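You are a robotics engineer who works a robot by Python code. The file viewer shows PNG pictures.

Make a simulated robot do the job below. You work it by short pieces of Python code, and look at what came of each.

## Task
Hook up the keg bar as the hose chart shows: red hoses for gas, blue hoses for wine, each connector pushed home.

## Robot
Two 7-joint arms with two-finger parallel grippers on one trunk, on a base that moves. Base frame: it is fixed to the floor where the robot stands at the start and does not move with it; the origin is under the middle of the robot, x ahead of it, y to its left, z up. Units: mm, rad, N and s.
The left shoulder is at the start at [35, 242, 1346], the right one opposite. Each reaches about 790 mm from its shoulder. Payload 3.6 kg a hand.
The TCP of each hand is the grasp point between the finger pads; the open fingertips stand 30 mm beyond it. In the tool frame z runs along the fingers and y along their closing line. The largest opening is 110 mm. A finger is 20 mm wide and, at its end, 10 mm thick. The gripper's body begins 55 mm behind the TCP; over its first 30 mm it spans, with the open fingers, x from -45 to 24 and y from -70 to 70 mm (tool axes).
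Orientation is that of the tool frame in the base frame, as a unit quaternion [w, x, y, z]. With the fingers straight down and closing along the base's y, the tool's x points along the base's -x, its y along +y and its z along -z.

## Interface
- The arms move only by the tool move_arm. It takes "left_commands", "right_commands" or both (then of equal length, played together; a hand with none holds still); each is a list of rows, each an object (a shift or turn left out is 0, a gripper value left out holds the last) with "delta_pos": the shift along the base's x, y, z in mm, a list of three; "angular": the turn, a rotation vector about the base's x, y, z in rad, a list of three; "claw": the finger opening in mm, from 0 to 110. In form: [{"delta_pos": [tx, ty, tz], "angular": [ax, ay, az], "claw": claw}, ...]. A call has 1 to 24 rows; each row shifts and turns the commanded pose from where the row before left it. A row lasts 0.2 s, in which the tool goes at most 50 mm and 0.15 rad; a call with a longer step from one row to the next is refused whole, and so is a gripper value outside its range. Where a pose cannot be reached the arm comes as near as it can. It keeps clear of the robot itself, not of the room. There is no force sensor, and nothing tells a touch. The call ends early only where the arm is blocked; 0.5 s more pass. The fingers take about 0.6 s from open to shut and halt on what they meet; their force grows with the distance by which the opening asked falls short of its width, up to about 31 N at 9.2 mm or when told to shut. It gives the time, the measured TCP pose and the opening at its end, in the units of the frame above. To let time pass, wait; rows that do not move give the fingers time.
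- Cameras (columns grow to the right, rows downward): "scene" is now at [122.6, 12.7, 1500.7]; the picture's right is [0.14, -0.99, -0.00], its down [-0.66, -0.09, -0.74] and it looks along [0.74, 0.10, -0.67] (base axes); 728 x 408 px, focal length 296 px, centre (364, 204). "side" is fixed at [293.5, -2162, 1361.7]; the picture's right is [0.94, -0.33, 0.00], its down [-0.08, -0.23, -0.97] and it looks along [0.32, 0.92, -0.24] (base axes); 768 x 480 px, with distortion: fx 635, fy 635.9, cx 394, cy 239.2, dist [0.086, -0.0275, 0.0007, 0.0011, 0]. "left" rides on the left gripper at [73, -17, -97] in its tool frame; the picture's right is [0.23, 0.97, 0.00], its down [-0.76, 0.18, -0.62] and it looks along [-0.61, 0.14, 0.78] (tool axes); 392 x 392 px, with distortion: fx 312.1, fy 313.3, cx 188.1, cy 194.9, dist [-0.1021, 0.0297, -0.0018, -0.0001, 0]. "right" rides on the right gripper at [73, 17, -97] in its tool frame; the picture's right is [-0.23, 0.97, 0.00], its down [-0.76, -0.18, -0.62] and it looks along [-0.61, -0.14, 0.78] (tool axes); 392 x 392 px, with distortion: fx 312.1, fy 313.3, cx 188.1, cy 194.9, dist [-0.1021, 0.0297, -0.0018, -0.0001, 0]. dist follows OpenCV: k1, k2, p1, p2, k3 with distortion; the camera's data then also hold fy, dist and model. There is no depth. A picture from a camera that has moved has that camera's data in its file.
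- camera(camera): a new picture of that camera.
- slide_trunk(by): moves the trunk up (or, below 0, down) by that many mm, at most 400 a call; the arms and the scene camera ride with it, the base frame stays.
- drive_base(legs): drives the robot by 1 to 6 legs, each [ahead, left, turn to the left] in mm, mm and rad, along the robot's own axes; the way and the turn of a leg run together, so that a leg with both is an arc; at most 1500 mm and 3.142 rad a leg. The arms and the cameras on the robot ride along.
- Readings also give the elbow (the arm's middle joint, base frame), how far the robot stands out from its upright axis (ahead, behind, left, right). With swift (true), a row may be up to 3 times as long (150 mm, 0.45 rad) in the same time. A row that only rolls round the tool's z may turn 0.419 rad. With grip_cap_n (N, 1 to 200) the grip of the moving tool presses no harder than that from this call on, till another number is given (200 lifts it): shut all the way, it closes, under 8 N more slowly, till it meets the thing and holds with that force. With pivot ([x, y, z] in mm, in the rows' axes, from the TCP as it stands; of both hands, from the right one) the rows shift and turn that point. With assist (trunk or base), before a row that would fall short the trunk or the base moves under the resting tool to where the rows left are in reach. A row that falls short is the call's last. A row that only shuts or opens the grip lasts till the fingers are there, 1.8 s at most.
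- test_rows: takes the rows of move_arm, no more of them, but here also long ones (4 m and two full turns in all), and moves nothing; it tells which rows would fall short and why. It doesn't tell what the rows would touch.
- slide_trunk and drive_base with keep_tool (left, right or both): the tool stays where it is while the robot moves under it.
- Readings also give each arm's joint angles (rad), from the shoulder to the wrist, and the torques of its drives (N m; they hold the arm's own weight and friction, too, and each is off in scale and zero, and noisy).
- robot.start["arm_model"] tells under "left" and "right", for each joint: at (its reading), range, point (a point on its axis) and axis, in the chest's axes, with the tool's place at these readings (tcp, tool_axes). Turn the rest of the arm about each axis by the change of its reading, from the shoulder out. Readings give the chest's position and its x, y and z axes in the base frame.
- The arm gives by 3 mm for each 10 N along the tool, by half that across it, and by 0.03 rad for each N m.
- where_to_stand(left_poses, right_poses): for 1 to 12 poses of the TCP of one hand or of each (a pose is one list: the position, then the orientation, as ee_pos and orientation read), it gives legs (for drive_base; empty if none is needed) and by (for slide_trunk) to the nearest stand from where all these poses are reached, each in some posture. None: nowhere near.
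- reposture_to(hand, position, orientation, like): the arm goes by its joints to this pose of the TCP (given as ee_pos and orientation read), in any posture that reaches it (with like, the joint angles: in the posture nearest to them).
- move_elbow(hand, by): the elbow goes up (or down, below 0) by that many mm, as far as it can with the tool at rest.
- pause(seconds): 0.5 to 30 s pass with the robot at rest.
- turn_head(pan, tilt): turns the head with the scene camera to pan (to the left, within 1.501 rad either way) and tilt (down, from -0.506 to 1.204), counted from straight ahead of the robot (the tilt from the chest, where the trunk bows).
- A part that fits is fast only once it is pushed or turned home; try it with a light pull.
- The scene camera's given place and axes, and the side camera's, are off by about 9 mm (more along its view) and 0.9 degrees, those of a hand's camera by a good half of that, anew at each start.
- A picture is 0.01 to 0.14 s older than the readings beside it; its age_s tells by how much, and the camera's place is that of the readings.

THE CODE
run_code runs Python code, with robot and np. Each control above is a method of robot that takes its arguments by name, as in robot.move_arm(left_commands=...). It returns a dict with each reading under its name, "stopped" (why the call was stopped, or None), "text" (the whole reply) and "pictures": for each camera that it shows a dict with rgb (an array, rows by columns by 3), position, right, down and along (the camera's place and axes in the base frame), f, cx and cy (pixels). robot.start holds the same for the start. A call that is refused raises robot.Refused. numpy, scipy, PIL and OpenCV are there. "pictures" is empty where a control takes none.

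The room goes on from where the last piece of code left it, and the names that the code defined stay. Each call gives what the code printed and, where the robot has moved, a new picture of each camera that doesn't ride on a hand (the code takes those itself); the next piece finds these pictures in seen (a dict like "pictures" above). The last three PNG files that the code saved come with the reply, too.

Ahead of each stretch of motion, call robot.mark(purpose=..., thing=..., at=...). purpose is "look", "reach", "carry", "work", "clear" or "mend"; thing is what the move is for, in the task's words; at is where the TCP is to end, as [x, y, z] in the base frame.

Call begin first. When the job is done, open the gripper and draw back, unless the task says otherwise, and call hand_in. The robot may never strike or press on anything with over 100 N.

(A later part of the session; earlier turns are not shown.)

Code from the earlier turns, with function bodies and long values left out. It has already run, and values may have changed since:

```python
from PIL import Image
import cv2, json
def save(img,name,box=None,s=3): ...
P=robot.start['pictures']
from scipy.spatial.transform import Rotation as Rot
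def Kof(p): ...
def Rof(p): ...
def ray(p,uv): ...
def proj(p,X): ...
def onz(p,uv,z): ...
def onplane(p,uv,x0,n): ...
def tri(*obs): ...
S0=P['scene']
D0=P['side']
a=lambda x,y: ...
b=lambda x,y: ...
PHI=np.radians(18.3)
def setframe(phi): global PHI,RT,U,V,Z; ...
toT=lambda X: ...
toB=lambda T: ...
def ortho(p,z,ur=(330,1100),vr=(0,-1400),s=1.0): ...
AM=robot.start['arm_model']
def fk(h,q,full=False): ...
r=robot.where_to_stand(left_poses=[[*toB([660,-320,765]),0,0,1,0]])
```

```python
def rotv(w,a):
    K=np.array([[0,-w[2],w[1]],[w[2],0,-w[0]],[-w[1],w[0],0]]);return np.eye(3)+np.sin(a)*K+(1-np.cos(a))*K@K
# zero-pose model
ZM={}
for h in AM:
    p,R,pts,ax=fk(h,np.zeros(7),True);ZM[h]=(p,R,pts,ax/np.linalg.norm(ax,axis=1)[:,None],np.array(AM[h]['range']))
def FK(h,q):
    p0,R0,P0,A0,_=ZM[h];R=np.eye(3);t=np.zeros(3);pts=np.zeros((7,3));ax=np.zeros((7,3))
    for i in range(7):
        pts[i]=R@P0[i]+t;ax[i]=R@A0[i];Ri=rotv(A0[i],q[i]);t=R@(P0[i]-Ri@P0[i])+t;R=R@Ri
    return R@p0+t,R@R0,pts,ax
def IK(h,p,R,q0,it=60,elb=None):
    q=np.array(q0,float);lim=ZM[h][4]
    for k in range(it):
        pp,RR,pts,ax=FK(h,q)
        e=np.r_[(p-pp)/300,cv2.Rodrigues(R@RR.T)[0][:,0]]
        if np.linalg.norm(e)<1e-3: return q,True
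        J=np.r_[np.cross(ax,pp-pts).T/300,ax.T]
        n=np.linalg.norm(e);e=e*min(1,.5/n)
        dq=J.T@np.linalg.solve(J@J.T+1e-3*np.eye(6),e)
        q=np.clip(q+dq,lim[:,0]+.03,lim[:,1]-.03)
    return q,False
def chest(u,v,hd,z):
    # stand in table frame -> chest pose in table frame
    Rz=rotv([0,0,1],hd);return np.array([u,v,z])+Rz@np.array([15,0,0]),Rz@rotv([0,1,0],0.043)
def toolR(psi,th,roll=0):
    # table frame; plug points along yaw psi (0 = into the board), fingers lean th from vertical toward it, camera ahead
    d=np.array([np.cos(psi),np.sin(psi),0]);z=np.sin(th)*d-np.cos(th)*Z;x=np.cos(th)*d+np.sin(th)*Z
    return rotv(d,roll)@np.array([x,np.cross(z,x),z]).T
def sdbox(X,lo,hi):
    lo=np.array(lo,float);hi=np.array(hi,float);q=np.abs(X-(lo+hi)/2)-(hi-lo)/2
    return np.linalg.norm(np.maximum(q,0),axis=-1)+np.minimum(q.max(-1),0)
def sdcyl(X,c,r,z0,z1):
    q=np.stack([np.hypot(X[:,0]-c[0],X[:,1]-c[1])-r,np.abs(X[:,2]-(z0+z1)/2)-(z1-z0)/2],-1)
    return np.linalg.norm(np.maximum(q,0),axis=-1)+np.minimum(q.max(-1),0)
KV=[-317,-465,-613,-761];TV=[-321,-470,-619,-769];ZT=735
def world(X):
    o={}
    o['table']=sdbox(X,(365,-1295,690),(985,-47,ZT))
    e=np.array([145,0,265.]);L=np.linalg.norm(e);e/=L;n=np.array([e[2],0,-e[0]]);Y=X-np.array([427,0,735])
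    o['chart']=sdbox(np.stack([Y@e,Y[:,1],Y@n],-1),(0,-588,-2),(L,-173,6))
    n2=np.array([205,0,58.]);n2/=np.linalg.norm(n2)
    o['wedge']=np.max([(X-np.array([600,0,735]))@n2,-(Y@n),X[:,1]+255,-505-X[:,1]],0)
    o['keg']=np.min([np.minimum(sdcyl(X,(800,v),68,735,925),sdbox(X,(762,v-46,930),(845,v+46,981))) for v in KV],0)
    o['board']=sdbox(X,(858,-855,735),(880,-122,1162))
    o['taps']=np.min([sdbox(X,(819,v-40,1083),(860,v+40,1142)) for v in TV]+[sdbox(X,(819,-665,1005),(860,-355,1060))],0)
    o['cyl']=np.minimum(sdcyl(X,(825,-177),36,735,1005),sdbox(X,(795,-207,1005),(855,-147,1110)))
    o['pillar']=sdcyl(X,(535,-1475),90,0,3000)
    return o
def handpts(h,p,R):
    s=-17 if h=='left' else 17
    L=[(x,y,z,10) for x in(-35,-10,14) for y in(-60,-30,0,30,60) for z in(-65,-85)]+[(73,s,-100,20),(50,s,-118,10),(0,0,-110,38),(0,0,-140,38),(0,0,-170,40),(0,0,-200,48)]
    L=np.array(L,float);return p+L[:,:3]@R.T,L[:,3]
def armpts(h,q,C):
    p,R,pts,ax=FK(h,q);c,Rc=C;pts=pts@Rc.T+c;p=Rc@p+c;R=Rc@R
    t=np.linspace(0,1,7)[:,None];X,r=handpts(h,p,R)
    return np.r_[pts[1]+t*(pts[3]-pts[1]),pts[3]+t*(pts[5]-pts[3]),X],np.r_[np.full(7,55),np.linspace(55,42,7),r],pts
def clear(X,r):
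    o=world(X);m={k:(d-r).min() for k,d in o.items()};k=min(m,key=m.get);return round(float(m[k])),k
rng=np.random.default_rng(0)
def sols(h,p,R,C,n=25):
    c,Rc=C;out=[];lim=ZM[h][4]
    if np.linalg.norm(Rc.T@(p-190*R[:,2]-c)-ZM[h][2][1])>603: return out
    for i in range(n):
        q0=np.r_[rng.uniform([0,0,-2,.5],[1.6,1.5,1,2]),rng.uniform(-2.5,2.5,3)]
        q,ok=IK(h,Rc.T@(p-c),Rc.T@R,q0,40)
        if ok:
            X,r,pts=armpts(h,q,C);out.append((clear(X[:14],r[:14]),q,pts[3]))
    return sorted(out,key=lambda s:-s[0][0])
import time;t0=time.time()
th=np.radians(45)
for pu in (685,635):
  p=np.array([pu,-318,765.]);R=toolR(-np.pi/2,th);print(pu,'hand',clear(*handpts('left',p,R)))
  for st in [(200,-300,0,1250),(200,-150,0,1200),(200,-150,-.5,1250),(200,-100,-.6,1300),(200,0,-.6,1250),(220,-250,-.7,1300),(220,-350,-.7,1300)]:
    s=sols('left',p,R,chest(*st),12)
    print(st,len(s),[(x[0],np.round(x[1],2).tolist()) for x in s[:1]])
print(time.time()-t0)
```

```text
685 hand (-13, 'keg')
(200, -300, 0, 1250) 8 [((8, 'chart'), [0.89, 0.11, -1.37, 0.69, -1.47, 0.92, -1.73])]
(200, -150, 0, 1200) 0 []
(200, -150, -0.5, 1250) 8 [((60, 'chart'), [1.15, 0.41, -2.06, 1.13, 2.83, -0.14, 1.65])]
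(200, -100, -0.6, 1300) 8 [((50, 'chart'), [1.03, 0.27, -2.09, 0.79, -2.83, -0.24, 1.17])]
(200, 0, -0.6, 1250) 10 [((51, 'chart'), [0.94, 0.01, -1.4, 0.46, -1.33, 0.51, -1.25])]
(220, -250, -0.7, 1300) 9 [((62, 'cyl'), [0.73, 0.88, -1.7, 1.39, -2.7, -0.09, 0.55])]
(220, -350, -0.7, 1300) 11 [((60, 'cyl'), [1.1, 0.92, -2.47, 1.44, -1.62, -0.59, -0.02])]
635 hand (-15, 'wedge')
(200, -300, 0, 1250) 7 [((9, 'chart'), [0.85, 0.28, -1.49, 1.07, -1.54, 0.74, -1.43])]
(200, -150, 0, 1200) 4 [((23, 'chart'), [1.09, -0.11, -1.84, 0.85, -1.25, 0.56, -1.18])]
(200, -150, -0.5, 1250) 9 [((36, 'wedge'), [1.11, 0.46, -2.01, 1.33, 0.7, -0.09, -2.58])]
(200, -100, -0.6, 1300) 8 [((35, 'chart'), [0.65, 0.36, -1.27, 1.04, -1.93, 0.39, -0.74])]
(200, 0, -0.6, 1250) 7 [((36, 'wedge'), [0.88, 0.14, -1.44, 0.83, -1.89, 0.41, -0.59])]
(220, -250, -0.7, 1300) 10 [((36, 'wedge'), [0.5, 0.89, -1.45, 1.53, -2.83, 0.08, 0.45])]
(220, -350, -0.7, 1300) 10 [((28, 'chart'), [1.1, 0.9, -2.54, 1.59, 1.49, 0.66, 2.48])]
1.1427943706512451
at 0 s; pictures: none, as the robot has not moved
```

```python
print('legs',toT(onz(D0,(230,458),0)),toT(onz(P['left'],(128,4),0)),toT(onz(D0,(352,412),0)))
for st in [(180,-330,-.7,1346),(180,-330,-.9,1346),(150,-270,-.8,1346),(180,-330,-.7,1280),(200,-380,-.8,1346)]:
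  for pu in (685,635):
    p=np.array([pu,-318,765.]);R=toolR(-np.pi/2,th)
    s=sols('left',p,R,chest(*st),25)
    print(st,pu,len(s),[(x[0],np.round(x[1],2).tolist(),x[2].round().tolist()) for x in s[:1]])
LAST=robot.start
def q2R(q): return Rot.from_quat([q[1],q[2],q[3],q[0]]).as_matrix()
def R2q(R): x=Rot.from_matrix(R).as_quat(); return [float(x[3]),float(x[0]),float(x[1]),float(x[2])]
def pose(h,r=None):
    r=r or LAST;return toT(r[h+'_ee_pos']),RT.T@q2R(r[h+'_orientation'])
def chestnow(r=None):
    r=r or LAST;return toT(r['chest position']),RT.T@np.array(r['chest axes']).T
def stand(r=None):
    r=r or LAST;x,y,hd=r['robot x, y, heading'];t=toT([x,y,0]);return np.array([t[0],t[1],hd-PHI])
def dense(p0,R0,wps):
    # wps: list of (p,R); returns dense path with rounded corners
    Ps=[p0];Rs=[R0]
    for p,R in wps:
        pa,Ra=Ps[-1],Rs[-1];rv=Rot.from_matrix(R@Ra.T).as_rotvec()
        n=max(1,int(np.ceil(max(np.linalg.norm(p-pa)/2,np.linalg.norm(rv)/.006))))
        for k in range(1,n+1): Ps.append(pa+(p-pa)*k/n);Rs.append(Rot.from_rotvec(rv*k/n).as_matrix()@Ra)
    return np.array(Ps),np.array(Rs)
def cost(Ps,Rs,vs,ws):
    dp=np.linalg.norm(np.diff(Ps,axis=0),axis=1)/vs;dr=Rot.from_matrix(Rs[1:]@Rs[:-1].transpose(0,2,1)).magnitude()/ws
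    return np.r_[0,np.cumsum(np.maximum(dp,dr)+1e-9)]
def prof(n):
    w=np.ones(n)
    if n>=4: w[0]=.6;w[-1]=.5
    return np.r_[0,np.cumsum(w)]/w.sum()
def plan(paths,vs=46,ws=.14,claw={},nmin=1,start=None):
    D={};n=nmin
    for h,w in paths.items():
        Ps,Rs=dense(*(start[h] if start else pose(h)),[(np.array(p,float),R) for p,R in w]);c=cost(Ps,Rs,vs,ws);D[h]=(Ps,Rs,c)
        n=max(n,int(np.ceil(c[-1]+(.9 if c[-1]>2.5 else 0))))
    out={};way={}
    for h,(Ps,Rs,c) in D.items():
        s=prof(n)*c[-1];f=np.interp(s,c,np.arange(len(c)));i=np.minimum(f.astype(int),len(c)-2);a_=f-i
        pp=Ps[i]+(Ps[i+1]-Ps[i])*a_[:,None]
        RR=[Rot.from_rotvec(Rot.from_matrix(Rs[j+1]@Rs[j].T).as_rotvec()*t).as_matrix()@Rs[j] for j,t in zip(i,a_)]
        rows=[{'delta_pos':toB(pp[k+1]-pp[k]).round(3).tolist(),'angular':toB(Rot.from_matrix(RR[k+1]@RR[k].T).as_rotvec()).round(5).tolist()} for k in range(n)]
        if h in claw: rows[0]['claw']=claw[h]
        out[h+'_commands']=rows;way[h]=list(zip(pp,RR))
    return out,way
def sim(way,C=None,q0=None,verbose=True):
    C=C or chestnow();c,Rc=C;res={};allp={}
    for h,w in way.items():
        q=np.array(q0[h] if q0 else LAST[h+'_joint angles']);worst=(999,'');bad=[];allp[h]=[];mx=0
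        for k,(p,R) in enumerate(w):
            qn,ok=IK(h,Rc.T@(p-c),Rc.T@R,q);mx=max(mx,np.abs(qn-q).max());q=qn
            if not ok: bad.append(k)
            X,r,pts=armpts(h,q,C);cl=clear(X,r);allp[h].append((X,r))
            if cl[0]<worst[0]: worst=(*cl,k)
        res[h]=q
        if verbose: print(h,'rows',len(w)-1,'bad',bad,'clear',worst,'maxdq',round(mx,2),'q',np.round(q,2).tolist(),'elbow',pts[3])
    if len(way)==1:
        o='left' if 'right' in way else 'right';X,r,_=armpts(o,np.array(q0[o] if q0 and o in q0 else LAST[o+'_joint angles']),C);allp[o]=[(X,r)]*len(w)
    m=min((np.linalg.norm(A[:,None]-B[None],axis=-1)-ra[:,None]-rb[None]).min() for (A,ra),(B,rb) in zip(allp['left'],allp['right']))
    if verbose: print('arm-arm',round(m))
    return res
def rel(stA,stB,p,R):
    # pose which, held while driving from stA to stB, arrives at p,R
    Q=rotv([0,0,1],stA[2]-stB[2]);return Q@(np.array(p,float)-[stB[0],stB[1],0])+[stA[0],stA[1],0],Q@R
print(stand(),pose('left'),pose('right'))
```

```text
legs [403.  -96.5   0. ] [ 430.9 -118.     0. ] [942.4 -98.1   0. ]
(180, -330, -0.7, 1346) 685 21 [((42, 'chart'), [1.0, 0.69, -2.54, 1.03, -1.68, -0.75, 0.36], [628.0, -147.0, 1181.0])]
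(180, -330, -0.7, 1346) 635 21 [((7, 'chart'), [0.41, 0.9, -1.41, 1.24, -0.01, 0.29, -2.53], [571.0, -46.0, 1145.0])]
(180, -330, -0.9, 1346) 685 15 [((45, 'chart'), [0.42, 1.03, -1.61, 1.15, -2.27, -0.52, 0.38], [630.0, -103.0, 1172.0])]
(180, -330, -0.9, 1346) 635 24 [((20, 'chart'), [0.9, 0.88, -2.54, 1.33, -1.26, -0.9, -0.03], [660.0, -177.0, 1188.0])]
(150, -270, -0.8, 1346) 685 21 [((34, 'chart'), [0.99, 0.66, -2.54, 0.93, -1.65, -0.75, 0.46], [611.0, -141.0, 1176.0])]
(150, -270, -0.8, 1346) 635 22 [((9, 'chart'), [0.32, 0.85, -1.18, 1.16, -0.45, 0.29, -2.12], [554.0, -29.0, 1130.0])]
(180, -330, -0.7, 1280) 685 18 [((50, 'chart'), [1.03, 1.0, -2.17, 1.39, -2.18, -0.39, 0.34], [636.0, -71.0, 1161.0])]
(180, -330, -0.7, 1280) 635 21 [((21, 'chart'), [0.17, 1.04, -1.0, 1.56, -1.17, 0.25, -1.44], [556.0, 5.0, 1104.0])]
(200, -380, -0.8, 1346) 685 22 [((53, 'chart'), [0.85, 0.92, -2.4, 1.17, -1.65, -0.81, 0.2], [659.0, -167.0, 1187.0])]
(200, -380, -0.8, 1346) 635 24 [((20, 'chart'), [0.89, 0.89, -2.54, 1.33, 1.32, 0.88, 2.63], [662.0, -177.0, 1188.0])]
[ 3.   3.9 -0.3] (array([406.1,  65.5, 952.6]), array([[-0.9,  0.3,  0. ],
       [ 0.3,  0.9,  0. ],
       [ 0. ,  0. , -1. ]])) (array([ 285.5, -294.8,  852.8]), array([[-0.9,  0.3,  0. ],
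       [ 0.3,  0.9,  0. ],
       [ 0. ,  0. , -1. ]]))
at 0 s; pictures: none, as the robot has not moved
```

```python
for st in [(90,-130,-.85,1250),(90,-130,-.85,1180),(90,-130,-1.1,1220),(100,-30,-1.0,1200),(120,40,-1.0,1200),(170,130,-1.1,1250)]:
  for pu in (685,635):
    p=np.array([pu,-318,765.]);R=toolR(-np.pi/2,th)
    s=sols('left',p,R,chest(*st),25)
    print(st,pu,len(s),[(x[0],np.round(x[1],2).tolist(),x[2].round().tolist()) for x in s[:1]],[x[0][0] for x in s])
  print('   plug',len(sols('left',np.array([785,-388,1046.]),toolR(0,th),chest(*st),10)),len(sols('left',np.array([760,-177,1046.]),toolR(0,th),chest(*st),10)))
```

```text
(90, -130, -0.85, 1250) 685 20 [((46, 'chart'), [0.68, 0.74, -1.11, 0.98, -1.28, 0.55, -1.35], [543.0, 12.0, 1058.0])] [46, 46, 46, 46, 45, 45, 44, 44, 43, 43, 43, 41, 39, 38, 32, 28, 17, -1, -43, -51]
(90, -130, -0.85, 1250) 635 19 [((31, 'chart'), [0.5, 0.77, -0.93, 1.24, -1.72, 0.51, -0.96], [524.0, 44.0, 1040.0])] [31, 31, 31, 31, 31, 30, 29, 26, 24, 22, 19, 15, 14, 1, -5, -32, -38, -43, -44]
   plug 6 6
(90, -130, -0.85, 1180) 685 18 [((62, 'chart'), [0.66, 0.89, -0.99, 1.28, -1.64, 0.63, -0.96], [556.0, 49.0, 1012.0])] [62, 62, 60, 58, 57, 55, 55, 54, 54, 50, 44, 41, 22, 15, -7, -22, -42, -49]
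(90, -130, -0.85, 1180) 635 21 [((37, 'wedge'), [0.67, 0.96, -1.14, 1.5, 1.54, -0.49, 2.81], [559.0, 66.0, 1024.0])] [37, 36, 36, 36, 36, 36, 36, 35, 33, 32, 31, 31, 30, 30, 30, 30, 28, 14, -28, -35, -38]
   plug 5 6
(90, -130, -1.1, 1220) 685 24 [((58, 'chart'), [0.21, 1.11, -0.74, 1.37, -1.28, 0.38, -1.11], [583.0, 29.0, 1068.0])] [58, 58, 57, 56, 56, 56, 55, 55, 55, 55, 55, 54, 53, 53, 53, 53, 52, 51, 47, 44, 8, -23, -45, -47]
(90, -130, -1.1, 1220) 635 24 [((36, 'chart'), [-0.04, 1.01, -0.44, 1.56, 1.5, -0.43, 2.68], [556.0, 56.0, 1042.0])] [36, 35, 32, 32, 32, 32, 32, 32, 32, 32, 32, 32, 32, 32, 32, 30, 26, 25, 17, 15, -35, -36, -40, -40]
   plug 4 8
(100, -30, -1.0, 1200) 685 20 [((62, 'cyl'), [0.48, 0.65, -0.51, 1.15, 1.5, -0.82, 2.62], [543.0, 56.0, 978.0])] [62, 62, 62, 61, 60, 60, 60, 60, 58, 58, 52, 47, 32, -1, -22, -22, -22, -45, -51, -51]
(100, -30, -1.0, 1200) 635 20 [((36, 'wedge'), [1.2, 0.87, -1.98, 1.36, 0.63, -0.05, -2.3], [616.0, 24.0, 1100.0])] [36, 36, 36, 36, 36, 36, 36, 36, 35, 35, 35, 35, 31, 17, 17, 17, -13, -18, -29, -44]
   plug 8 9
(120, 40, -1.0, 1200) 685 19 [((62, 'cyl'), [0.64, 0.47, -0.55, 0.96, -2.18, 0.82, -0.93], [548.0, 59.0, 978.0])] [62, 62, 62, 61, 61, 61, 57, 57, 57, 54, 53, 51, 48, 48, 44, 38, 2, 0, -26]
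(120, 40, -1.0, 1200) 635 17 [((36, 'wedge'), [1.29, 0.64, -2.12, 1.18, -2.83, 0.04, 1.29], [615.0, 23.0, 1101.0])] [36, 36, 36, 36, 36, 36, 36, 36, 36, 36, 35, 34, 34, 29, 28, 27, 20]
   plug 0 6
(170, 130, -1.1, 1250) 685 18 [((57, 'chart'), [0.82, 0.28, -0.74, 0.46, -1.82, 0.54, -1.09], [564.0, 35.0, 1046.0])] [57, 57, 55, 55, 55, 55, 53, 53, 52, 51, 50, 49, 49, 47, 44, 33, 33, 28]
(170, 130, -1.1, 1250) 635 22 [((36, 'wedge'), [0.74, 0.37, -0.94, 0.8, -2.15, 0.47, -0.48], [574.0, 68.0, 1030.0])] [36, 36, 36, 35, 35, 35, 35, 35, 35, 34, 34, 34, 34, 34, 34, 34, 32, 32, 26, 0, -9, -11]
   plug 0 10
at 0 s; pictures: none, as the robot has not moved
```

```python
ST1=np.array([90,-100,-.95])
ph,Rh=rel(stand(),ST1,[655,-300,1190],toolR(-np.pi/2,th));print(ph,toB(ph))
cmd,way=plan({'left':[(ph,Rh)]},claw={'left':110})
q=sim(way)
print(robot.test_rows(**cmd)['text'])
_,w2=plan({'left':[([685,-318,765],toolR(-np.pi/2,th))]},start={'left':(np.array([655,-300,1044.]),toolR(-np.pi/2,th))})
sim(w2,chest(*ST1,1200),{'left':q['left']})
```

```text
[ 577.1  176.  1190. ] [ 492.6  348.3 1190. ]
left rows 20 bad [1, 2, 3, 4, 5, 6, 7, 8, 9, 10, 11, 12, 13, 14, 15, 16, 17, 18, 19, 20] clear (210, 'chart', 0) maxdq 0.21 q [1.47, -0.37, 1.48, 1.91, 0.39, -2.66, 2.34] elbow [ 365.2   42.5 1304.7]
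arm-arm 252
every row is in reach
left rows 8 bad [0, 1, 2] clear (-50, 'chart', 7) maxdq 0.16 q [0.72, -0.17, 1.19, 1.25, 0.66, -1.78, 2.02] elbow [ 403.  -168.3  962.2]
arm-arm 277
at 0 s; pictures: scene, side
```

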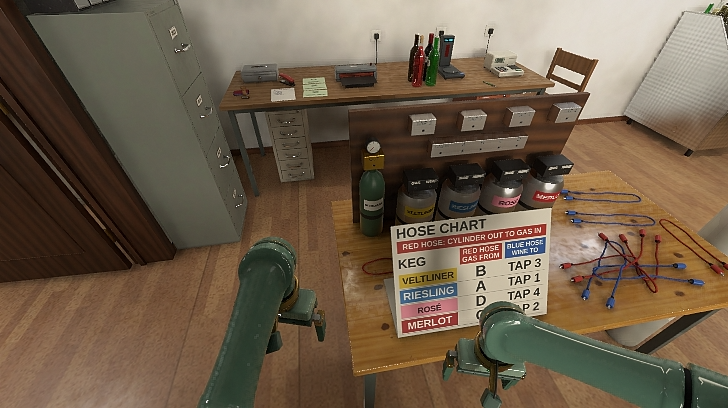

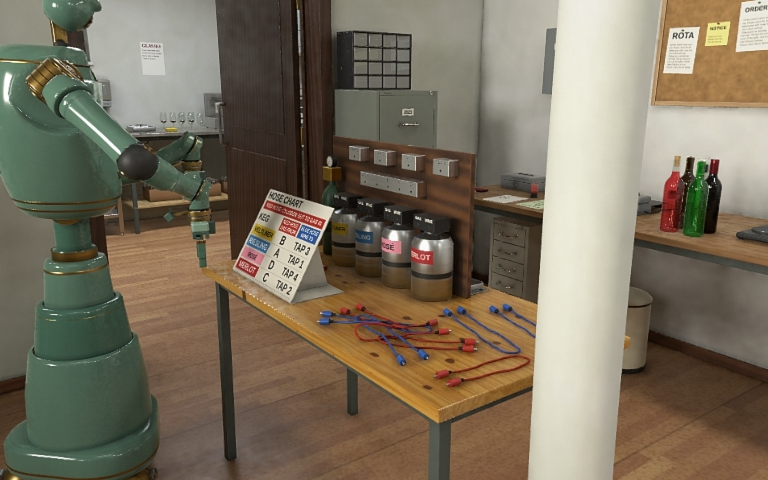

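```python
def swiv(h,pts):
    s,e,w=pts[1],pts[3],pts[5];a_=(w-s)/np.linalg.norm(w-s);d=np.array([0,0,-1.]);d-=a_*(d@a_);d/=np.linalg.norm(d)
    o=np.cross(a_,d)*(1 if h=='left' else -1);return np.arctan2((e-s)@o,(e-s)@d)
def IK(h,p,R,q0,it=60,sw=None):
    q=np.array(q0,float);lim=ZM[h][4];lo=lim[:,0]+.02;hi=lim[:,1]-.02
    for k in range(it):
        pp,RR,pts,ax=FK(h,q)
        e=np.r_[(p-pp)/300,cv2.Rodrigues(R@RR.T)[0][:,0]]
        J=np.r_[np.cross(ax,pp-pts).T/300,ax.T]
        if sw is not None:
            s0=swiv(h,pts);g=np.zeros(7)
            for j in range(4):
                d=np.zeros(7);d[j]=1e-4;g[j]=(swiv(h,FK(h,q+d)[2])-s0)/1e-4
            e=np.r_[e,.3*(sw-s0)];J=np.r_[J,.3*g[None]]
        n=np.linalg.norm(e)
        if n<1e-3: return q,True
        e=e*min(1,.4/n);W=np.ones(7)
        for _ in range(3):
            Jw=J*W;dq=W*(Jw.T@np.linalg.solve(Jw@Jw.T+3e-4*np.eye(len(e)),e))
            m=((q<=lo+1e-6)&(dq<0))|((q>=hi-1e-6)&(dq>0))
            if not m.any(): break
            W[m]=0
        q=np.clip(q+dq,lo,hi)
    return q,False
def allsol(h,p,R,C,sw,n=14):
    c,Rc=C;out=[]
    for i in range(n):
        q,ok=IK(h,Rc.T@(p-c),Rc.T@R,np.r_[.6,.7,-1,1.3,rng.uniform(-2.7,2.7,3)],50,sw)
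        if ok and not any(np.abs(q-x).max()<.1 for x in out): out.append(q)
    return sorted(out,key=lambda q:q[5])
print([swiv(h,FK(h,LAST[h+'_joint angles'])[2]) for h in ('left','right')])
for h,sg in (('left',1),('right',-1)):
    C=chest(200,0,0,1250)
    print(h,'insert',[np.round(q,1).tolist() for q in allsol(h,np.array([730,sg*120,970.]),toolR(0,th),C,1.0)])
    for psi in range(-180,180,45):
        print(h,psi,[np.round(q,1).tolist() for q in allsol(h,np.array([500,sg*120,765.]),toolR(np.radians(psi),th),C,1.0)])
```

```text
[np.float64(-0.07473886553816851), np.float64(1.410677639575423)]
left insert [[0.8, 0.5, -1.1, 1.9, 0.8, -1.7, -1.5]]
left -180 [[0.7, 0.3, -1.2, 1.1, 2.1, -2.3, 1.6]]
left -135 [[0.5, 0.5, -1.0, 1.4, 2.0, -1.7, 1.8], [0.5, 0.5, -1.0, 1.4, -2.2, 1.7, -2.4]]
left -90 [[0.1, 0.7, -0.8, 1.7, 1.6, -1.1, 2.2], [0.1, 0.7, -0.8, 1.7, -2.1, 1.1, -1.5]]
left -45 [[0.0, 0.7, -1.0, 1.9, 0.3, -0.6, -2.6]]
left 0 [[0.5, 0.6, -1.6, 1.9, 0.1, -1.6, -0.9], [0.5, 0.6, -1.6, 1.9, 2.2, 1.6, 1.2]]
left 45 [[0.6, 0.3, -1.7, 1.7, 1.0, -2.5, 0.2], [0.6, 0.3, -1.7, 1.7, 2.2, 2.5, 1.4]]
left 90 []
left 135 [[0.7, 0.1, -1.4, 1.1, 2.1, -2.7, 1.4]]
right insert [[0.8, 0.5, -1.1, 1.9, 0.8, -1.7, -1.5]]
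right -180 [[0.7, 0.3, -1.2, 1.1, 2.1, -2.3, 1.6]]
right -135 [[0.7, 0.1, -1.4, 1.1, 2.1, -2.7, 1.4]]
right -90 []
right -45 [[0.6, 0.3, -1.7, 1.7, 1.0, -2.5, 0.2], [0.6, 0.3, -1.7, 1.7, 2.2, 2.5, 1.4]]
right 0 [[0.5, 0.6, -1.6, 1.9, 0.1, -1.6, -0.9], [0.5, 0.6, -1.6, 1.9, 2.2, 1.6, 1.2]]
right 45 [[0.0, 0.7, -1.0, 1.9, 0.3, -0.6, -2.6]]
right 90 [[0.1, 0.7, -0.8, 1.7, 1.6, -1.1, 2.2], [0.1, 0.7, -0.8, 1.7, -2.1, 1.1, -1.5]]
right 135 [[0.5, 0.5, -1.0, 1.4, 2.0, -1.7, 1.8], [0.5, 0.5, -1.0, 1.4, -2.2, 1.7, -2.4]]
at 0 s; pictures: none, as the robot has not moved
```

```python
th=np.radians(40)
def ang(p0,p1,t0,t1,x0,x1,n=4):
    return [(np.array(x0,float)+(np.array(x1,float)-x0)*k/n,toolR(p0+(p1-p0)*k/n,t0+(t1-t0)*k/n)) for k in range(1,n+1)]
def psith(R): 
    y=R[:,1];d=np.cross(Z,y);d/=np.linalg.norm(d);return np.arctan2(d[1],d[0]),np.arctan2(R[:,2]@d,-R[2,2])
print(psith(toolR(.5,.7)),psith(pose('left')[1]))
for st,zc in [((90,-100,-.95),1200),((90,-130,-1.1),1250),((80,-100,-1.25),1250),((60,-60,-1.25),1200)]:
  C=chest(*st,zc);c,Rc=C
  print(st,zc)
  for sw in (.9,1.3,1.7):
    s=[q for q in allsol('left',np.array([760,-177,1046.]),toolR(0,th),C,sw) if q[5]<0]
    if not s: continue
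    q=s[0];w=ang(0,-np.pi/2,th,th,[760,-177,1080],[660,-300,1050],12)+ang(-np.pi/2,-np.pi/2,th,th,[660,-300,1050],[660,-318,765],8);L=[]
    for p,R in w:
        q,ok=IK('left',Rc.T@(p-c),Rc.T@R,q,60,sw);L.append((ok,q))
    X,r,pts=armpts('left',q,C)
    print('  ',sw,''.join('.' if o else 'X' for o,_ in L),np.round(s[0],1).tolist(),np.round(L[11][1],1).tolist(),np.round(q,1).tolist(),clear(X[:14],r[:14]))
```

```text
(np.float64(0.49999999999999994), np.float64(0.7)) (np.float64(2.822197400474831), np.float64(0.0))
(90, -100, -0.95) 1200
   0.9 ..............XXXXXX [0.5, 1.0, -0.2, 2.0, 1.4, -2.4, -1.1] [0.6, 1.0, -0.2, 1.9, 1.8, -1.7, -2.8] [0.4, 0.9, -0.7, 1.6, 1.1, -0.8, -3.0] (7, 'chart')
   1.3 .............XXXXXXX [0.8, 1.3, -0.7, 2.0, 1.4, -2.1, -1.0] [0.9, 1.3, -0.7, 1.9, 1.9, -1.3, -2.9] [0.6, 1.0, -1.1, 1.5, 1.1, -0.6, -3.0] (19, 'chart')
   1.7 ...........XXXXXXXXX [-1.1, 1.8, 1.0, 2.0, 1.5, -1.8, -1.0] [-1.1, 1.8, 1.1, 1.9, 1.9, -0.9, -3.0] [-1.1, 2.3, 0.3, 1.8, -1.0, -0.1, -0.4] (22, 'chart')
(90, -130, -1.1) 1250
   0.9 ............XXXXXXXX [-0.1, 0.9, 0.4, 2.1, 1.2, -2.2, -1.3] [-0.1, 1.0, 0.4, 2.0, 1.8, -1.6, -2.9] [0.0, 0.9, -0.5, 1.6, 0.9, -0.6, -3.0] (-1, 'chart')
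   1.3 ...........XXXXXXXXX [-0.5, 1.2, 0.5, 2.1, 1.3, -2.0, -1.1] [-0.4, 1.2, 0.5, 2.0, 1.8, -1.2, -3.0] [0.2, 1.1, -0.8, 1.5, 1.0, -0.4, -3.0] (11, 'chart')
   1.7 ...........XXXXXXXXX [1.3, 1.7, -1.5, 2.1, 1.3, -1.6, -1.0] [1.5, 1.7, -1.6, 2.1, 1.7, -0.8, -3.0] [0.5, 1.1, -1.2, 1.5, 1.0, -0.2, -3.0] (18, 'chart')
(80, -100, -1.25) 1250
   0.9 ............XXXXXXXX [-0.3, 0.9, 0.7, 2.1, 1.2, -2.2, -1.3] [-0.3, 0.9, 0.7, 2.0, 1.8, -1.6, -2.9] [-0.2, 0.9, -0.2, 1.6, 0.9, -0.6, -3.0] (-2, 'chart')
   1.3 ...........XXXXXXXXX [-0.8, 1.1, 0.9, 2.1, 1.3, -1.9, -1.1] [-0.7, 1.1, 0.9, 2.1, 1.8, -1.2, -3.0] [-0.1, 1.1, -0.5, 1.5, 1.0, -0.4, -3.0] (10, 'chart')
(60, -60, -1.25) 1200
   0.9 .............XXXXXXX [-0.1, 1.0, 0.6, 2.0, 1.4, -2.4, -1.2] [-0.1, 1.1, 0.5, 1.9, 1.9, -1.7, -2.8] [-0.1, 0.9, -0.2, 1.6, 1.1, -0.8, -3.0] (2, 'chart')
   1.3 ............XXXXXXXX [-0.6, 1.3, 0.8, 2.0, 1.4, -2.0, -1.1] [-0.6, 1.3, 0.8, 1.9, 1.9, -1.3, -3.0] [0.0, 1.1, -0.5, 1.6, 1.1, -0.5, -3.0] (14, 'chart')
   1.7 ...........XXXXXXXXX [1.0, 1.8, -1.1, 2.0, 1.4, -1.7, -1.0] [1.2, 1.7, -1.2, 2.0, 1.9, -0.9, -3.0] [0.3, 1.3, -1.0, 1.5, 1.2, -0.3, -3.0] (22, 'chart')
at 0 s; pictures: none, as the robot has not moved
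```

```python
FL=np.diag([-1.,-1,1])
def TR(opt,psi,th,roll=0):
    R=toolR(psi,th,roll);return R if opt=='A' else R@FL
rad=np.radians
th=rad(35)
for st,zc in [((90,-100,-.95),1200),((90,-100,-.95),1260),((90,-130,-.7),1230),((120,-190,-.7),1260),((120,-190,-.7),1200),((160,-290,-.7),1260)]:
  C=chest(*st,zc);c,Rc=C
  print(st,zc)
  for sw in (.7,1.1,1.5):
   for pu in (685,635):
    s=[q for q in allsol('left',np.array([pu,-318,768.]),TR('B',-np.pi/2,th),C,sw,8) if q[5]<0]
    if not s: print('  ',sw,pu,'none');continue
    q=q0=s[0];X,r,pts=armpts('left',q,C);cl=clear(X[:14],r[:14])
    tv=-177 if pu==685 else -388
    w=ang(-np.pi/2,-np.pi/2,th,th,[pu,-318,768],[660,-280,1050],8)+ang(-np.pi/2,0,th,th,[660,-280,1050],[780,tv,1050],12);L=[]
    for p,R in w:
        q,ok=IK('left',Rc.T@(p-c),Rc.T@R@FL,q,60,sw);L.append((ok,q))
    print('  ',sw,pu,''.join('.' if o else 'X' for o,_ in L),np.round(q0,1).tolist(),np.round(q,1).tolist(),cl)
```

```text
(90, -100, -0.95) 1200
   0.7 685 .................... [0.4, 0.6, -0.2, 1.3, 1.3, -1.2, -0.4] [0.6, 0.8, -0.1, 1.8, 1.4, -2.6, 1.9] (35, 'chart')
   0.7 635 .................... [0.2, 0.5, -0.2, 1.5, 1.2, -1.3, -0.2] [1.2, 0.4, -0.6, 1.1, 1.0, -2.2, 1.8] (14, 'chart')
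   1.1 685 .................... [0.5, 0.8, -0.6, 1.3, 1.5, -1.0, -0.3] [0.7, 1.1, -0.4, 1.8, 1.5, -2.2, 2.0] (43, 'chart')
   1.1 635 .................... [0.4, 0.8, -0.6, 1.5, 1.3, -1.0, -0.1] [1.4, 0.6, -1.0, 1.1, 1.3, -2.0, 1.9] (22, 'chart')
   1.5 685 .................... [0.7, 0.9, -1.1, 1.3, 1.7, -0.7, -0.3] [1.5, 1.3, -1.4, 1.8, 1.5, -1.9, 2.0] (45, 'chart')
   1.5 635 .................... [0.7, 1.0, -1.1, 1.5, 1.4, -0.7, -0.0] [1.6, 0.6, -1.5, 1.1, 1.5, -1.8, 2.0] (24, 'chart')
(90, -100, -0.95) 1260
   0.7 685 .................... [0.4, 0.5, -0.2, 1.0, 1.3, -1.1, -0.6] [0.4, 0.8, -0.0, 1.8, 1.1, -2.3, 1.8] (22, 'chart')
   0.7 635 .................... [0.3, 0.5, -0.2, 1.3, 1.2, -1.1, -0.4] [1.1, 0.4, -0.6, 1.1, 0.9, -2.0, 1.8] (3, 'chart')
   1.1 685 .................... [0.5, 0.7, -0.7, 1.0, 1.5, -0.8, -0.6] [0.5, 1.1, -0.4, 1.8, 1.3, -2.1, 1.9] (29, 'chart')
   1.1 635 .................... [0.4, 0.7, -0.6, 1.3, 1.3, -0.8, -0.3] [1.2, 0.6, -1.0, 1.1, 1.1, -1.9, 1.9] (11, 'chart')
   1.5 685 .................... [0.7, 0.8, -1.1, 1.0, 1.8, -0.6, -0.6] [1.1, 1.3, -1.2, 1.8, 1.4, -1.8, 2.0] (32, 'chart')
   1.5 635 .................... [0.6, 0.8, -1.1, 1.3, 1.5, -0.5, -0.3] [1.5, 0.6, -1.5, 1.1, 1.4, -1.7, 2.0] (12, 'chart')
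(90, -130, -0.7) 1230
   0.7 685 .................... [0.7, 0.4, -0.5, 0.9, 1.4, -1.1, -0.6] [0.8, 0.6, -0.4, 1.6, 1.1, -2.3, 1.7] (16, 'chart')
   0.7 635 .................... [0.5, 0.4, -0.5, 1.2, 1.3, -1.1, -0.4] [1.3, 0.1, -0.7, 0.7, 0.8, -1.8, 1.6] (1, 'chart')
   1.1 685 none
   1.1 635 .................... [0.7, 0.6, -0.9, 1.2, 1.4, -0.9, -0.4] [1.4, 0.2, -1.1, 0.7, 1.1, -1.7, 1.7] (8, 'chart')
   1.5 685 .................... [1.0, 0.6, -1.4, 0.9, 1.9, -0.7, -0.7] [1.5, 1.0, -1.4, 1.6, 1.4, -1.7, 1.9] (25, 'chart')
   1.5 635 .................... [0.9, 0.6, -1.4, 1.2, 1.6, -0.6, -0.4] [1.5, 0.2, -1.5, 0.7, 1.4, -1.6, 1.7] (9, 'chart')
(120, -190, -0.7) 1260
   0.7 685 .................... [0.4, 0.4, -0.4, 1.1, 1.4, -1.1, -0.6] [0.5, 0.7, -0.2, 1.9, 1.2, -2.3, 1.7] (16, 'chart')
   0.7 635 .................... [0.3, 0.5, -0.4, 1.3, 1.2, -1.1, -0.5] [1.0, 0.3, -0.6, 1.3, 0.9, -2.1, 1.8] (-3, 'chart')
   1.1 685 .................... [0.6, 0.6, -0.8, 1.1, 1.5, -0.9, -0.6] [0.7, 1.0, -0.6, 1.9, 1.3, -2.0, 1.9] (26, 'chart')
   1.1 635 .................... [0.4, 0.7, -0.8, 1.3, 1.4, -0.9, -0.4] [1.2, 0.5, -1.0, 1.3, 1.2, -2.0, 1.9] (7, 'chart')
   1.5 685 .................... [0.8, 0.7, -1.3, 1.1, 1.8, -0.6, -0.6] [1.3, 1.2, -1.3, 1.9, 1.4, -1.7, 2.0] (30, 'chart')
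   1.5 635 .................... [0.7, 0.8, -1.3, 1.3, 1.5, -0.6, -0.3] [1.5, 0.5, -1.5, 1.3, 1.4, -1.8, 2.0] (9, 'chart')
(120, -190, -0.7) 1200
   0.7 685 .................... [0.4, 0.5, -0.3, 1.3, 1.4, -1.3, -0.4] [0.7, 0.8, -0.2, 1.9, 1.4, -2.5, 1.9] (30, 'chart')
   0.7 635 .................... [0.3, 0.5, -0.3, 1.6, 1.3, -1.3, -0.3] [1.1, 0.3, -0.6, 1.3, 1.1, -2.3, 1.8] (8, 'chart')
   1.1 685 .................... [0.6, 0.7, -0.8, 1.3, 1.5, -1.0, -0.4] [0.9, 1.0, -0.6, 1.9, 1.5, -2.2, 1.9] (39, 'chart')
   1.1 635 .................... [0.4, 0.7, -0.7, 1.6, 1.4, -1.0, -0.2] [1.3, 0.5, -1.0, 1.3, 1.3, -2.1, 2.0] (19, 'chart')
   1.5 685 .................... [0.8, 0.8, -1.3, 1.3, 1.7, -0.7, -0.4] [1.5, 1.2, -1.4, 1.9, 1.5, -1.8, 2.0] (41, 'chart')
   1.5 635 .................... [0.8, 0.9, -1.3, 1.6, 1.4, -0.7, -0.1] [1.6, 0.5, -1.5, 1.3, 1.5, -1.9, 2.0] (21, 'chart')
(160, -290, -0.7) 1260
   0.7 685 .................... [0.1, 0.5, -0.1, 1.5, 1.4, -1.3, -0.7] [0.1, 0.8, 0.2, 2.2, 1.3, -2.3, 1.6] (5, 'chart')
   0.7 635 .................... [-0.1, 0.5, -0.1, 1.6, 1.3, -1.2, -0.6] [0.8, 0.5, -0.5, 1.8, 1.2, -2.4, 2.0] (-13, 'chart')
   1.1 685 .................... [0.1, 0.7, -0.4, 1.5, 1.5, -1.0, -0.6] [0.0, 1.1, 0.1, 2.2, 1.3, -2.0, 1.7] (24, 'chart')
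   1.1 635 .................... [-0.0, 0.8, -0.4, 1.6, 1.3, -0.9, -0.5] [1.0, 0.8, -0.9, 1.8, 1.3, -2.2, 2.1] (2, 'chart')
   1.5 685 .................... [0.4, 0.9, -0.9, 1.5, 1.6, -0.6, -0.6] [0.0, 1.4, -0.1, 2.2, 1.3, -1.7, 1.9] (32, 'chart')
   1.5 635 .................... [0.3, 1.0, -0.9, 1.6, 1.3, -0.6, -0.4] [1.4, 0.9, -1.5, 1.8, 1.4, -1.9, 2.2] (8, 'chart')
at 0 s; pictures: none, as the robot has not moved
```

```python
def upd(r):
    global LAST
    LAST=r
    if r.get('stopped'): print('STOPPED:',r['stopped'])
    return r
def show(hs=('left','right')):
    print('t',LAST['time'],'stand',np.round(stand(),3).tolist(),'chest',chestnow()[0])
    for h in hs:
        p,R=pose(h);q=np.array(LAST[h+'_joint angles']);X,r,pts=armpts(h,q,chestnow())
        print(h,p,'yaw of y %.1f'%np.degrees(psith(R)[0]),'tilt %.1f'%np.degrees(psith(R)[1]),'w',LAST[h+'_gripper_width'],'q',np.round(q,2).tolist(),'sw %.2f'%swiv(h,FK(h,q)[2]),'elbow',toT(LAST[h+'_elbow']),clear(X,r))
def leg_to(st):
    s=stand();d=rotv([0,0,1],-s[2])@np.array([st[0]-s[0],st[1]-s[1],0]);t=st[2]-s[2]
    if abs(t)>1e-3:
        M=np.array([[np.sin(t),-(1-np.cos(t))],[1-np.cos(t),np.sin(t)]])/t;d=np.linalg.solve(M,d[:2])
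    return [float(d[0]),float(d[1]),float(t)]
def mark(purpose,thing,p): robot.mark(purpose=purpose,thing=thing,at=[float(x) for x in toB(p)])
PICS={}
def snap(cam,name=None):
    r=robot.camera(camera=cam);p=r['pictures'][cam]
    if cam+'_ee_pos' in r: p['tool']=pose(cam,r);p['w']=r[cam+'_gripper_width']
    elif cam in('left','right'): p['tool']=pose(cam);p['w']=LAST[cam+'_gripper_width']
    p['cam']=cam
    if name: PICS[name]=p
    return p
hov=np.array([655,-150,960.]);Rhov=TR('B',-np.pi/2,rad(10))
ph,Rh=rel(stand(),ST1,hov+[0,0,146],Rhov)
s=[q for q in allsol('left',ph,Rh,chestnow(),1.0) if q[5]<0];print(ph,np.round(s,2).tolist())
mark('reach','red hose behind the chart',hov)
r=upd(robot.reposture_to(hand='left',position=toB(ph).tolist(),orientation=R2q(RT@Rh),like=s[0].tolist()));show()
print(leg_to(ST1))
r=upd(robot.drive_base(legs=[leg_to(ST1)]));show()
print(r['text'])
p=snap('left','L1');save(p['rgb'],'a.png',None,2.5)
```

```text
[ 488.5  297.1 1106. ] [[0.13, 1.05, 0.12, 1.98, 2.01, -2.24, 0.51]]
t 2.5 stand [2.963, 3.865, -0.318] chest [  14.3   -4.9 1346. ]
left [ 488.7  296.9 1106.1] yaw of y 125.9 tilt -10.0 w 110.1 q [0.12, 1.12, 0.08, 1.98, 1.98, -2.13, 0.47] sw 1.09 elbow [ 234.5  470.3 1215.9] (456, 'chart')
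right [ 285.7 -294.8  852.4] yaw of y 161.7 tilt 0.1 w 110.1 q [0.81, 0.67, -1.49, 1.64, 1.31, -1.44, 1.49] sw 1.41 elbow [  79.4 -458.2 1158.8] (153, 'chart')
[133.86940815075238, -32.636040269219386, -0.6316047468850376]
t 4.7 stand [85.181, -102.953, -0.944] chest [  95.  -112.8 1346. ]
left [ 655.  -146.7 1105.8] yaw of y 90.2 tilt -9.9 w 110.1 q [0.12, 1.12, 0.08, 1.98, 1.98, -2.13, 0.47] sw 1.09 elbow [ 556.7  145.  1216.6] (90, 'cyl')
right [ 144.9 -507.8  851.8] yaw of y 126.0 tilt 0.0 w 110.1 q [0.81, 0.67, -1.49, 1.65, 1.31, -1.45, 1.49] sw 1.41 elbow [-120.  -522.2 1157.8] (227, 'table')
time: 4.7
left_ee_pos: [667.9, 66.4, 1105.8]
left_orientation: [0.07, 0.582, 0.808, -0.051]
left_gripper_width: 110.1
left_joint angles: [0.117, 1.119, 0.08, 1.979, 1.984, -2.128, 0.471]
left_joint torques: [5.18, 14.8, 6.16, 2.58, 0.14, 0.48, 0.04]
left_elbow: [483.0, 312.5, 1216.6]
right_ee_pos: [297.0, -436.6, 851.8]
right_orientation: [0.0, 0.307, 0.952, 0.0]
right_gripper_width: 110.1
right_joint angles: [0.812, 0.668, -1.491, 1.648, 1.306, -1.447, 1.492]
right_joint torques: [11.06, 2.15, 5.16, 3.58, -0.19, -0.02, -0.06]
right_elbow: [50.0, -533.5, 1157.8]
trunk travel left (down, up): [-460.0, 303.0]
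robot x, y, heading: [113.2, -71.0, -0.625]
stands out: [420.0, 306.0, 598.0, 479.0]
chest position: [125.6, -77.3, 1346.0]
chest axes: [[0.81, -0.5849, -0.042], [0.5854, 0.8107, -0.0007], [0.0344, -0.024, 0.9991]]
head pan, tilt: [0.138, 0.733]
at 5 s; pictures: scene, side, a.png
```

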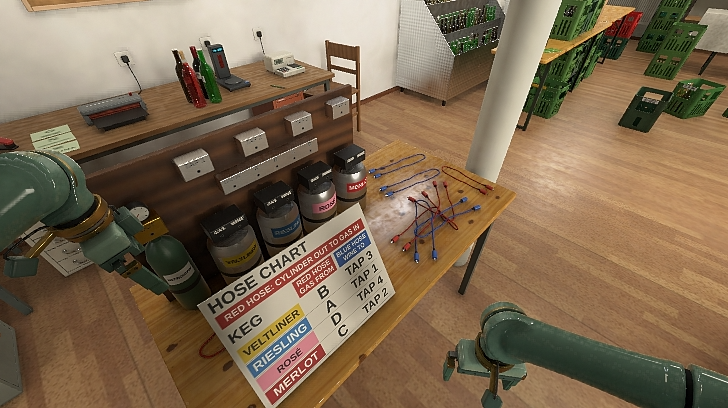

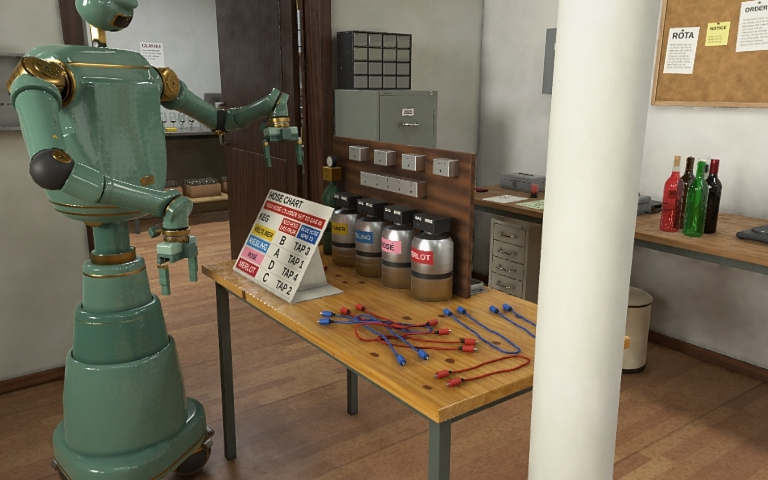

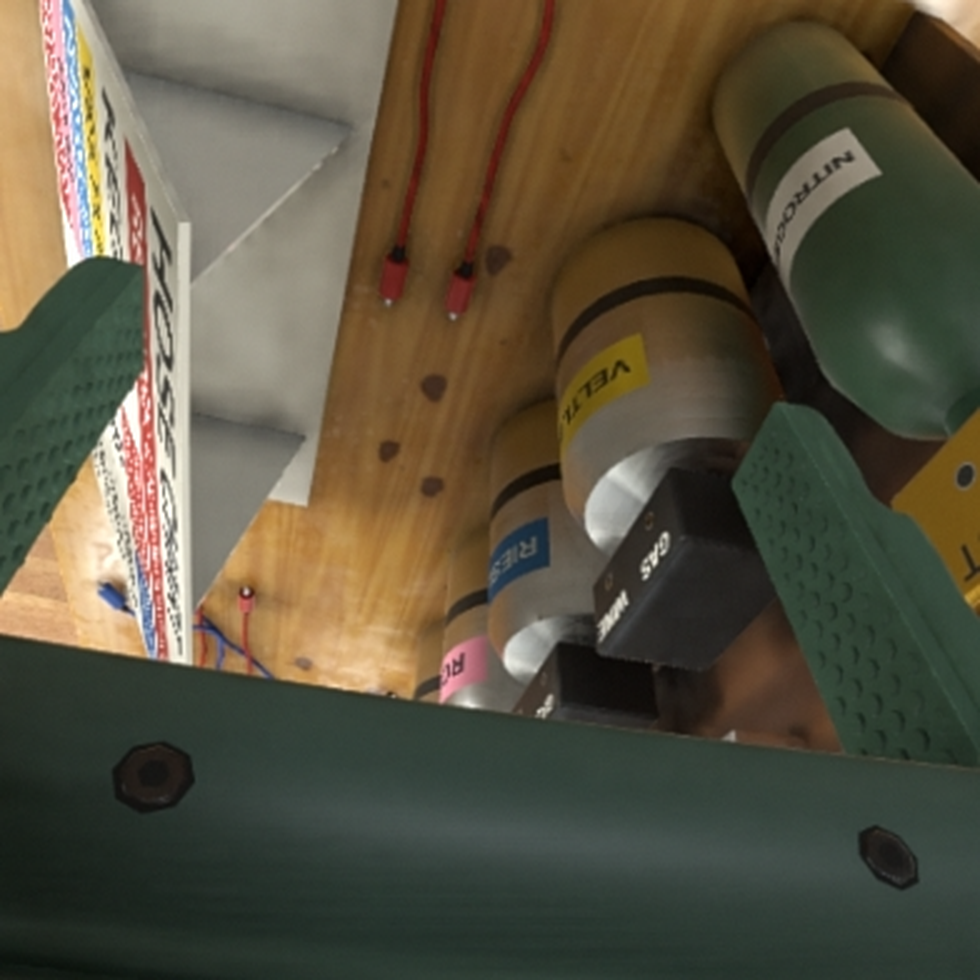

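```python
PICS['S1']=seen['scene']
r=upd(robot.slide_trunk(by=-146));show()
p=snap('left','L2');save(p['rgb'],'a.png',None,3)
save(PICS['L1']['rgb'],'b.png',(130,70,230,150),10)
print(p['position'],toT(p['position']),p['tool'])
save(snap('scene','S2')['rgb'],'c.png',(100,0,460,220),4)
```

```text
t 7.0 stand [85.118, -102.827, -0.944] chest [ 114.8 -141.5 1201. ]
left [ 654.7 -145.8  960.7] yaw of y 90.3 tilt -9.7 w 110.1 q [-0.32, 1.39, 0.4, 2.09, 1.95, -1.72, 0.34] sw 1.38 elbow [ 572.7  165.2 1145.6] (28, 'chart')
right [ 145.4 -509.8  707.2] yaw of y 126.0 tilt 0.1 w 110.1 q [0.69, 0.69, -1.28, 1.77, 1.23, -1.6, 1.53] sw 1.25 elbow [-131.5 -517.6  982.2] (144, 'table')
[ 623.5  144.2 1043.5] [ 637.2  -58.9 1043.5] (array([ 654.7, -145.8,  960.7]), array([[-0. ,  1. ,  0. ],
       [ 1. ,  0. , -0.2],
       [-0.2,  0. , -1. ]]))
at 7 s; pictures: scene, side, a.png, b.png, c.png
```

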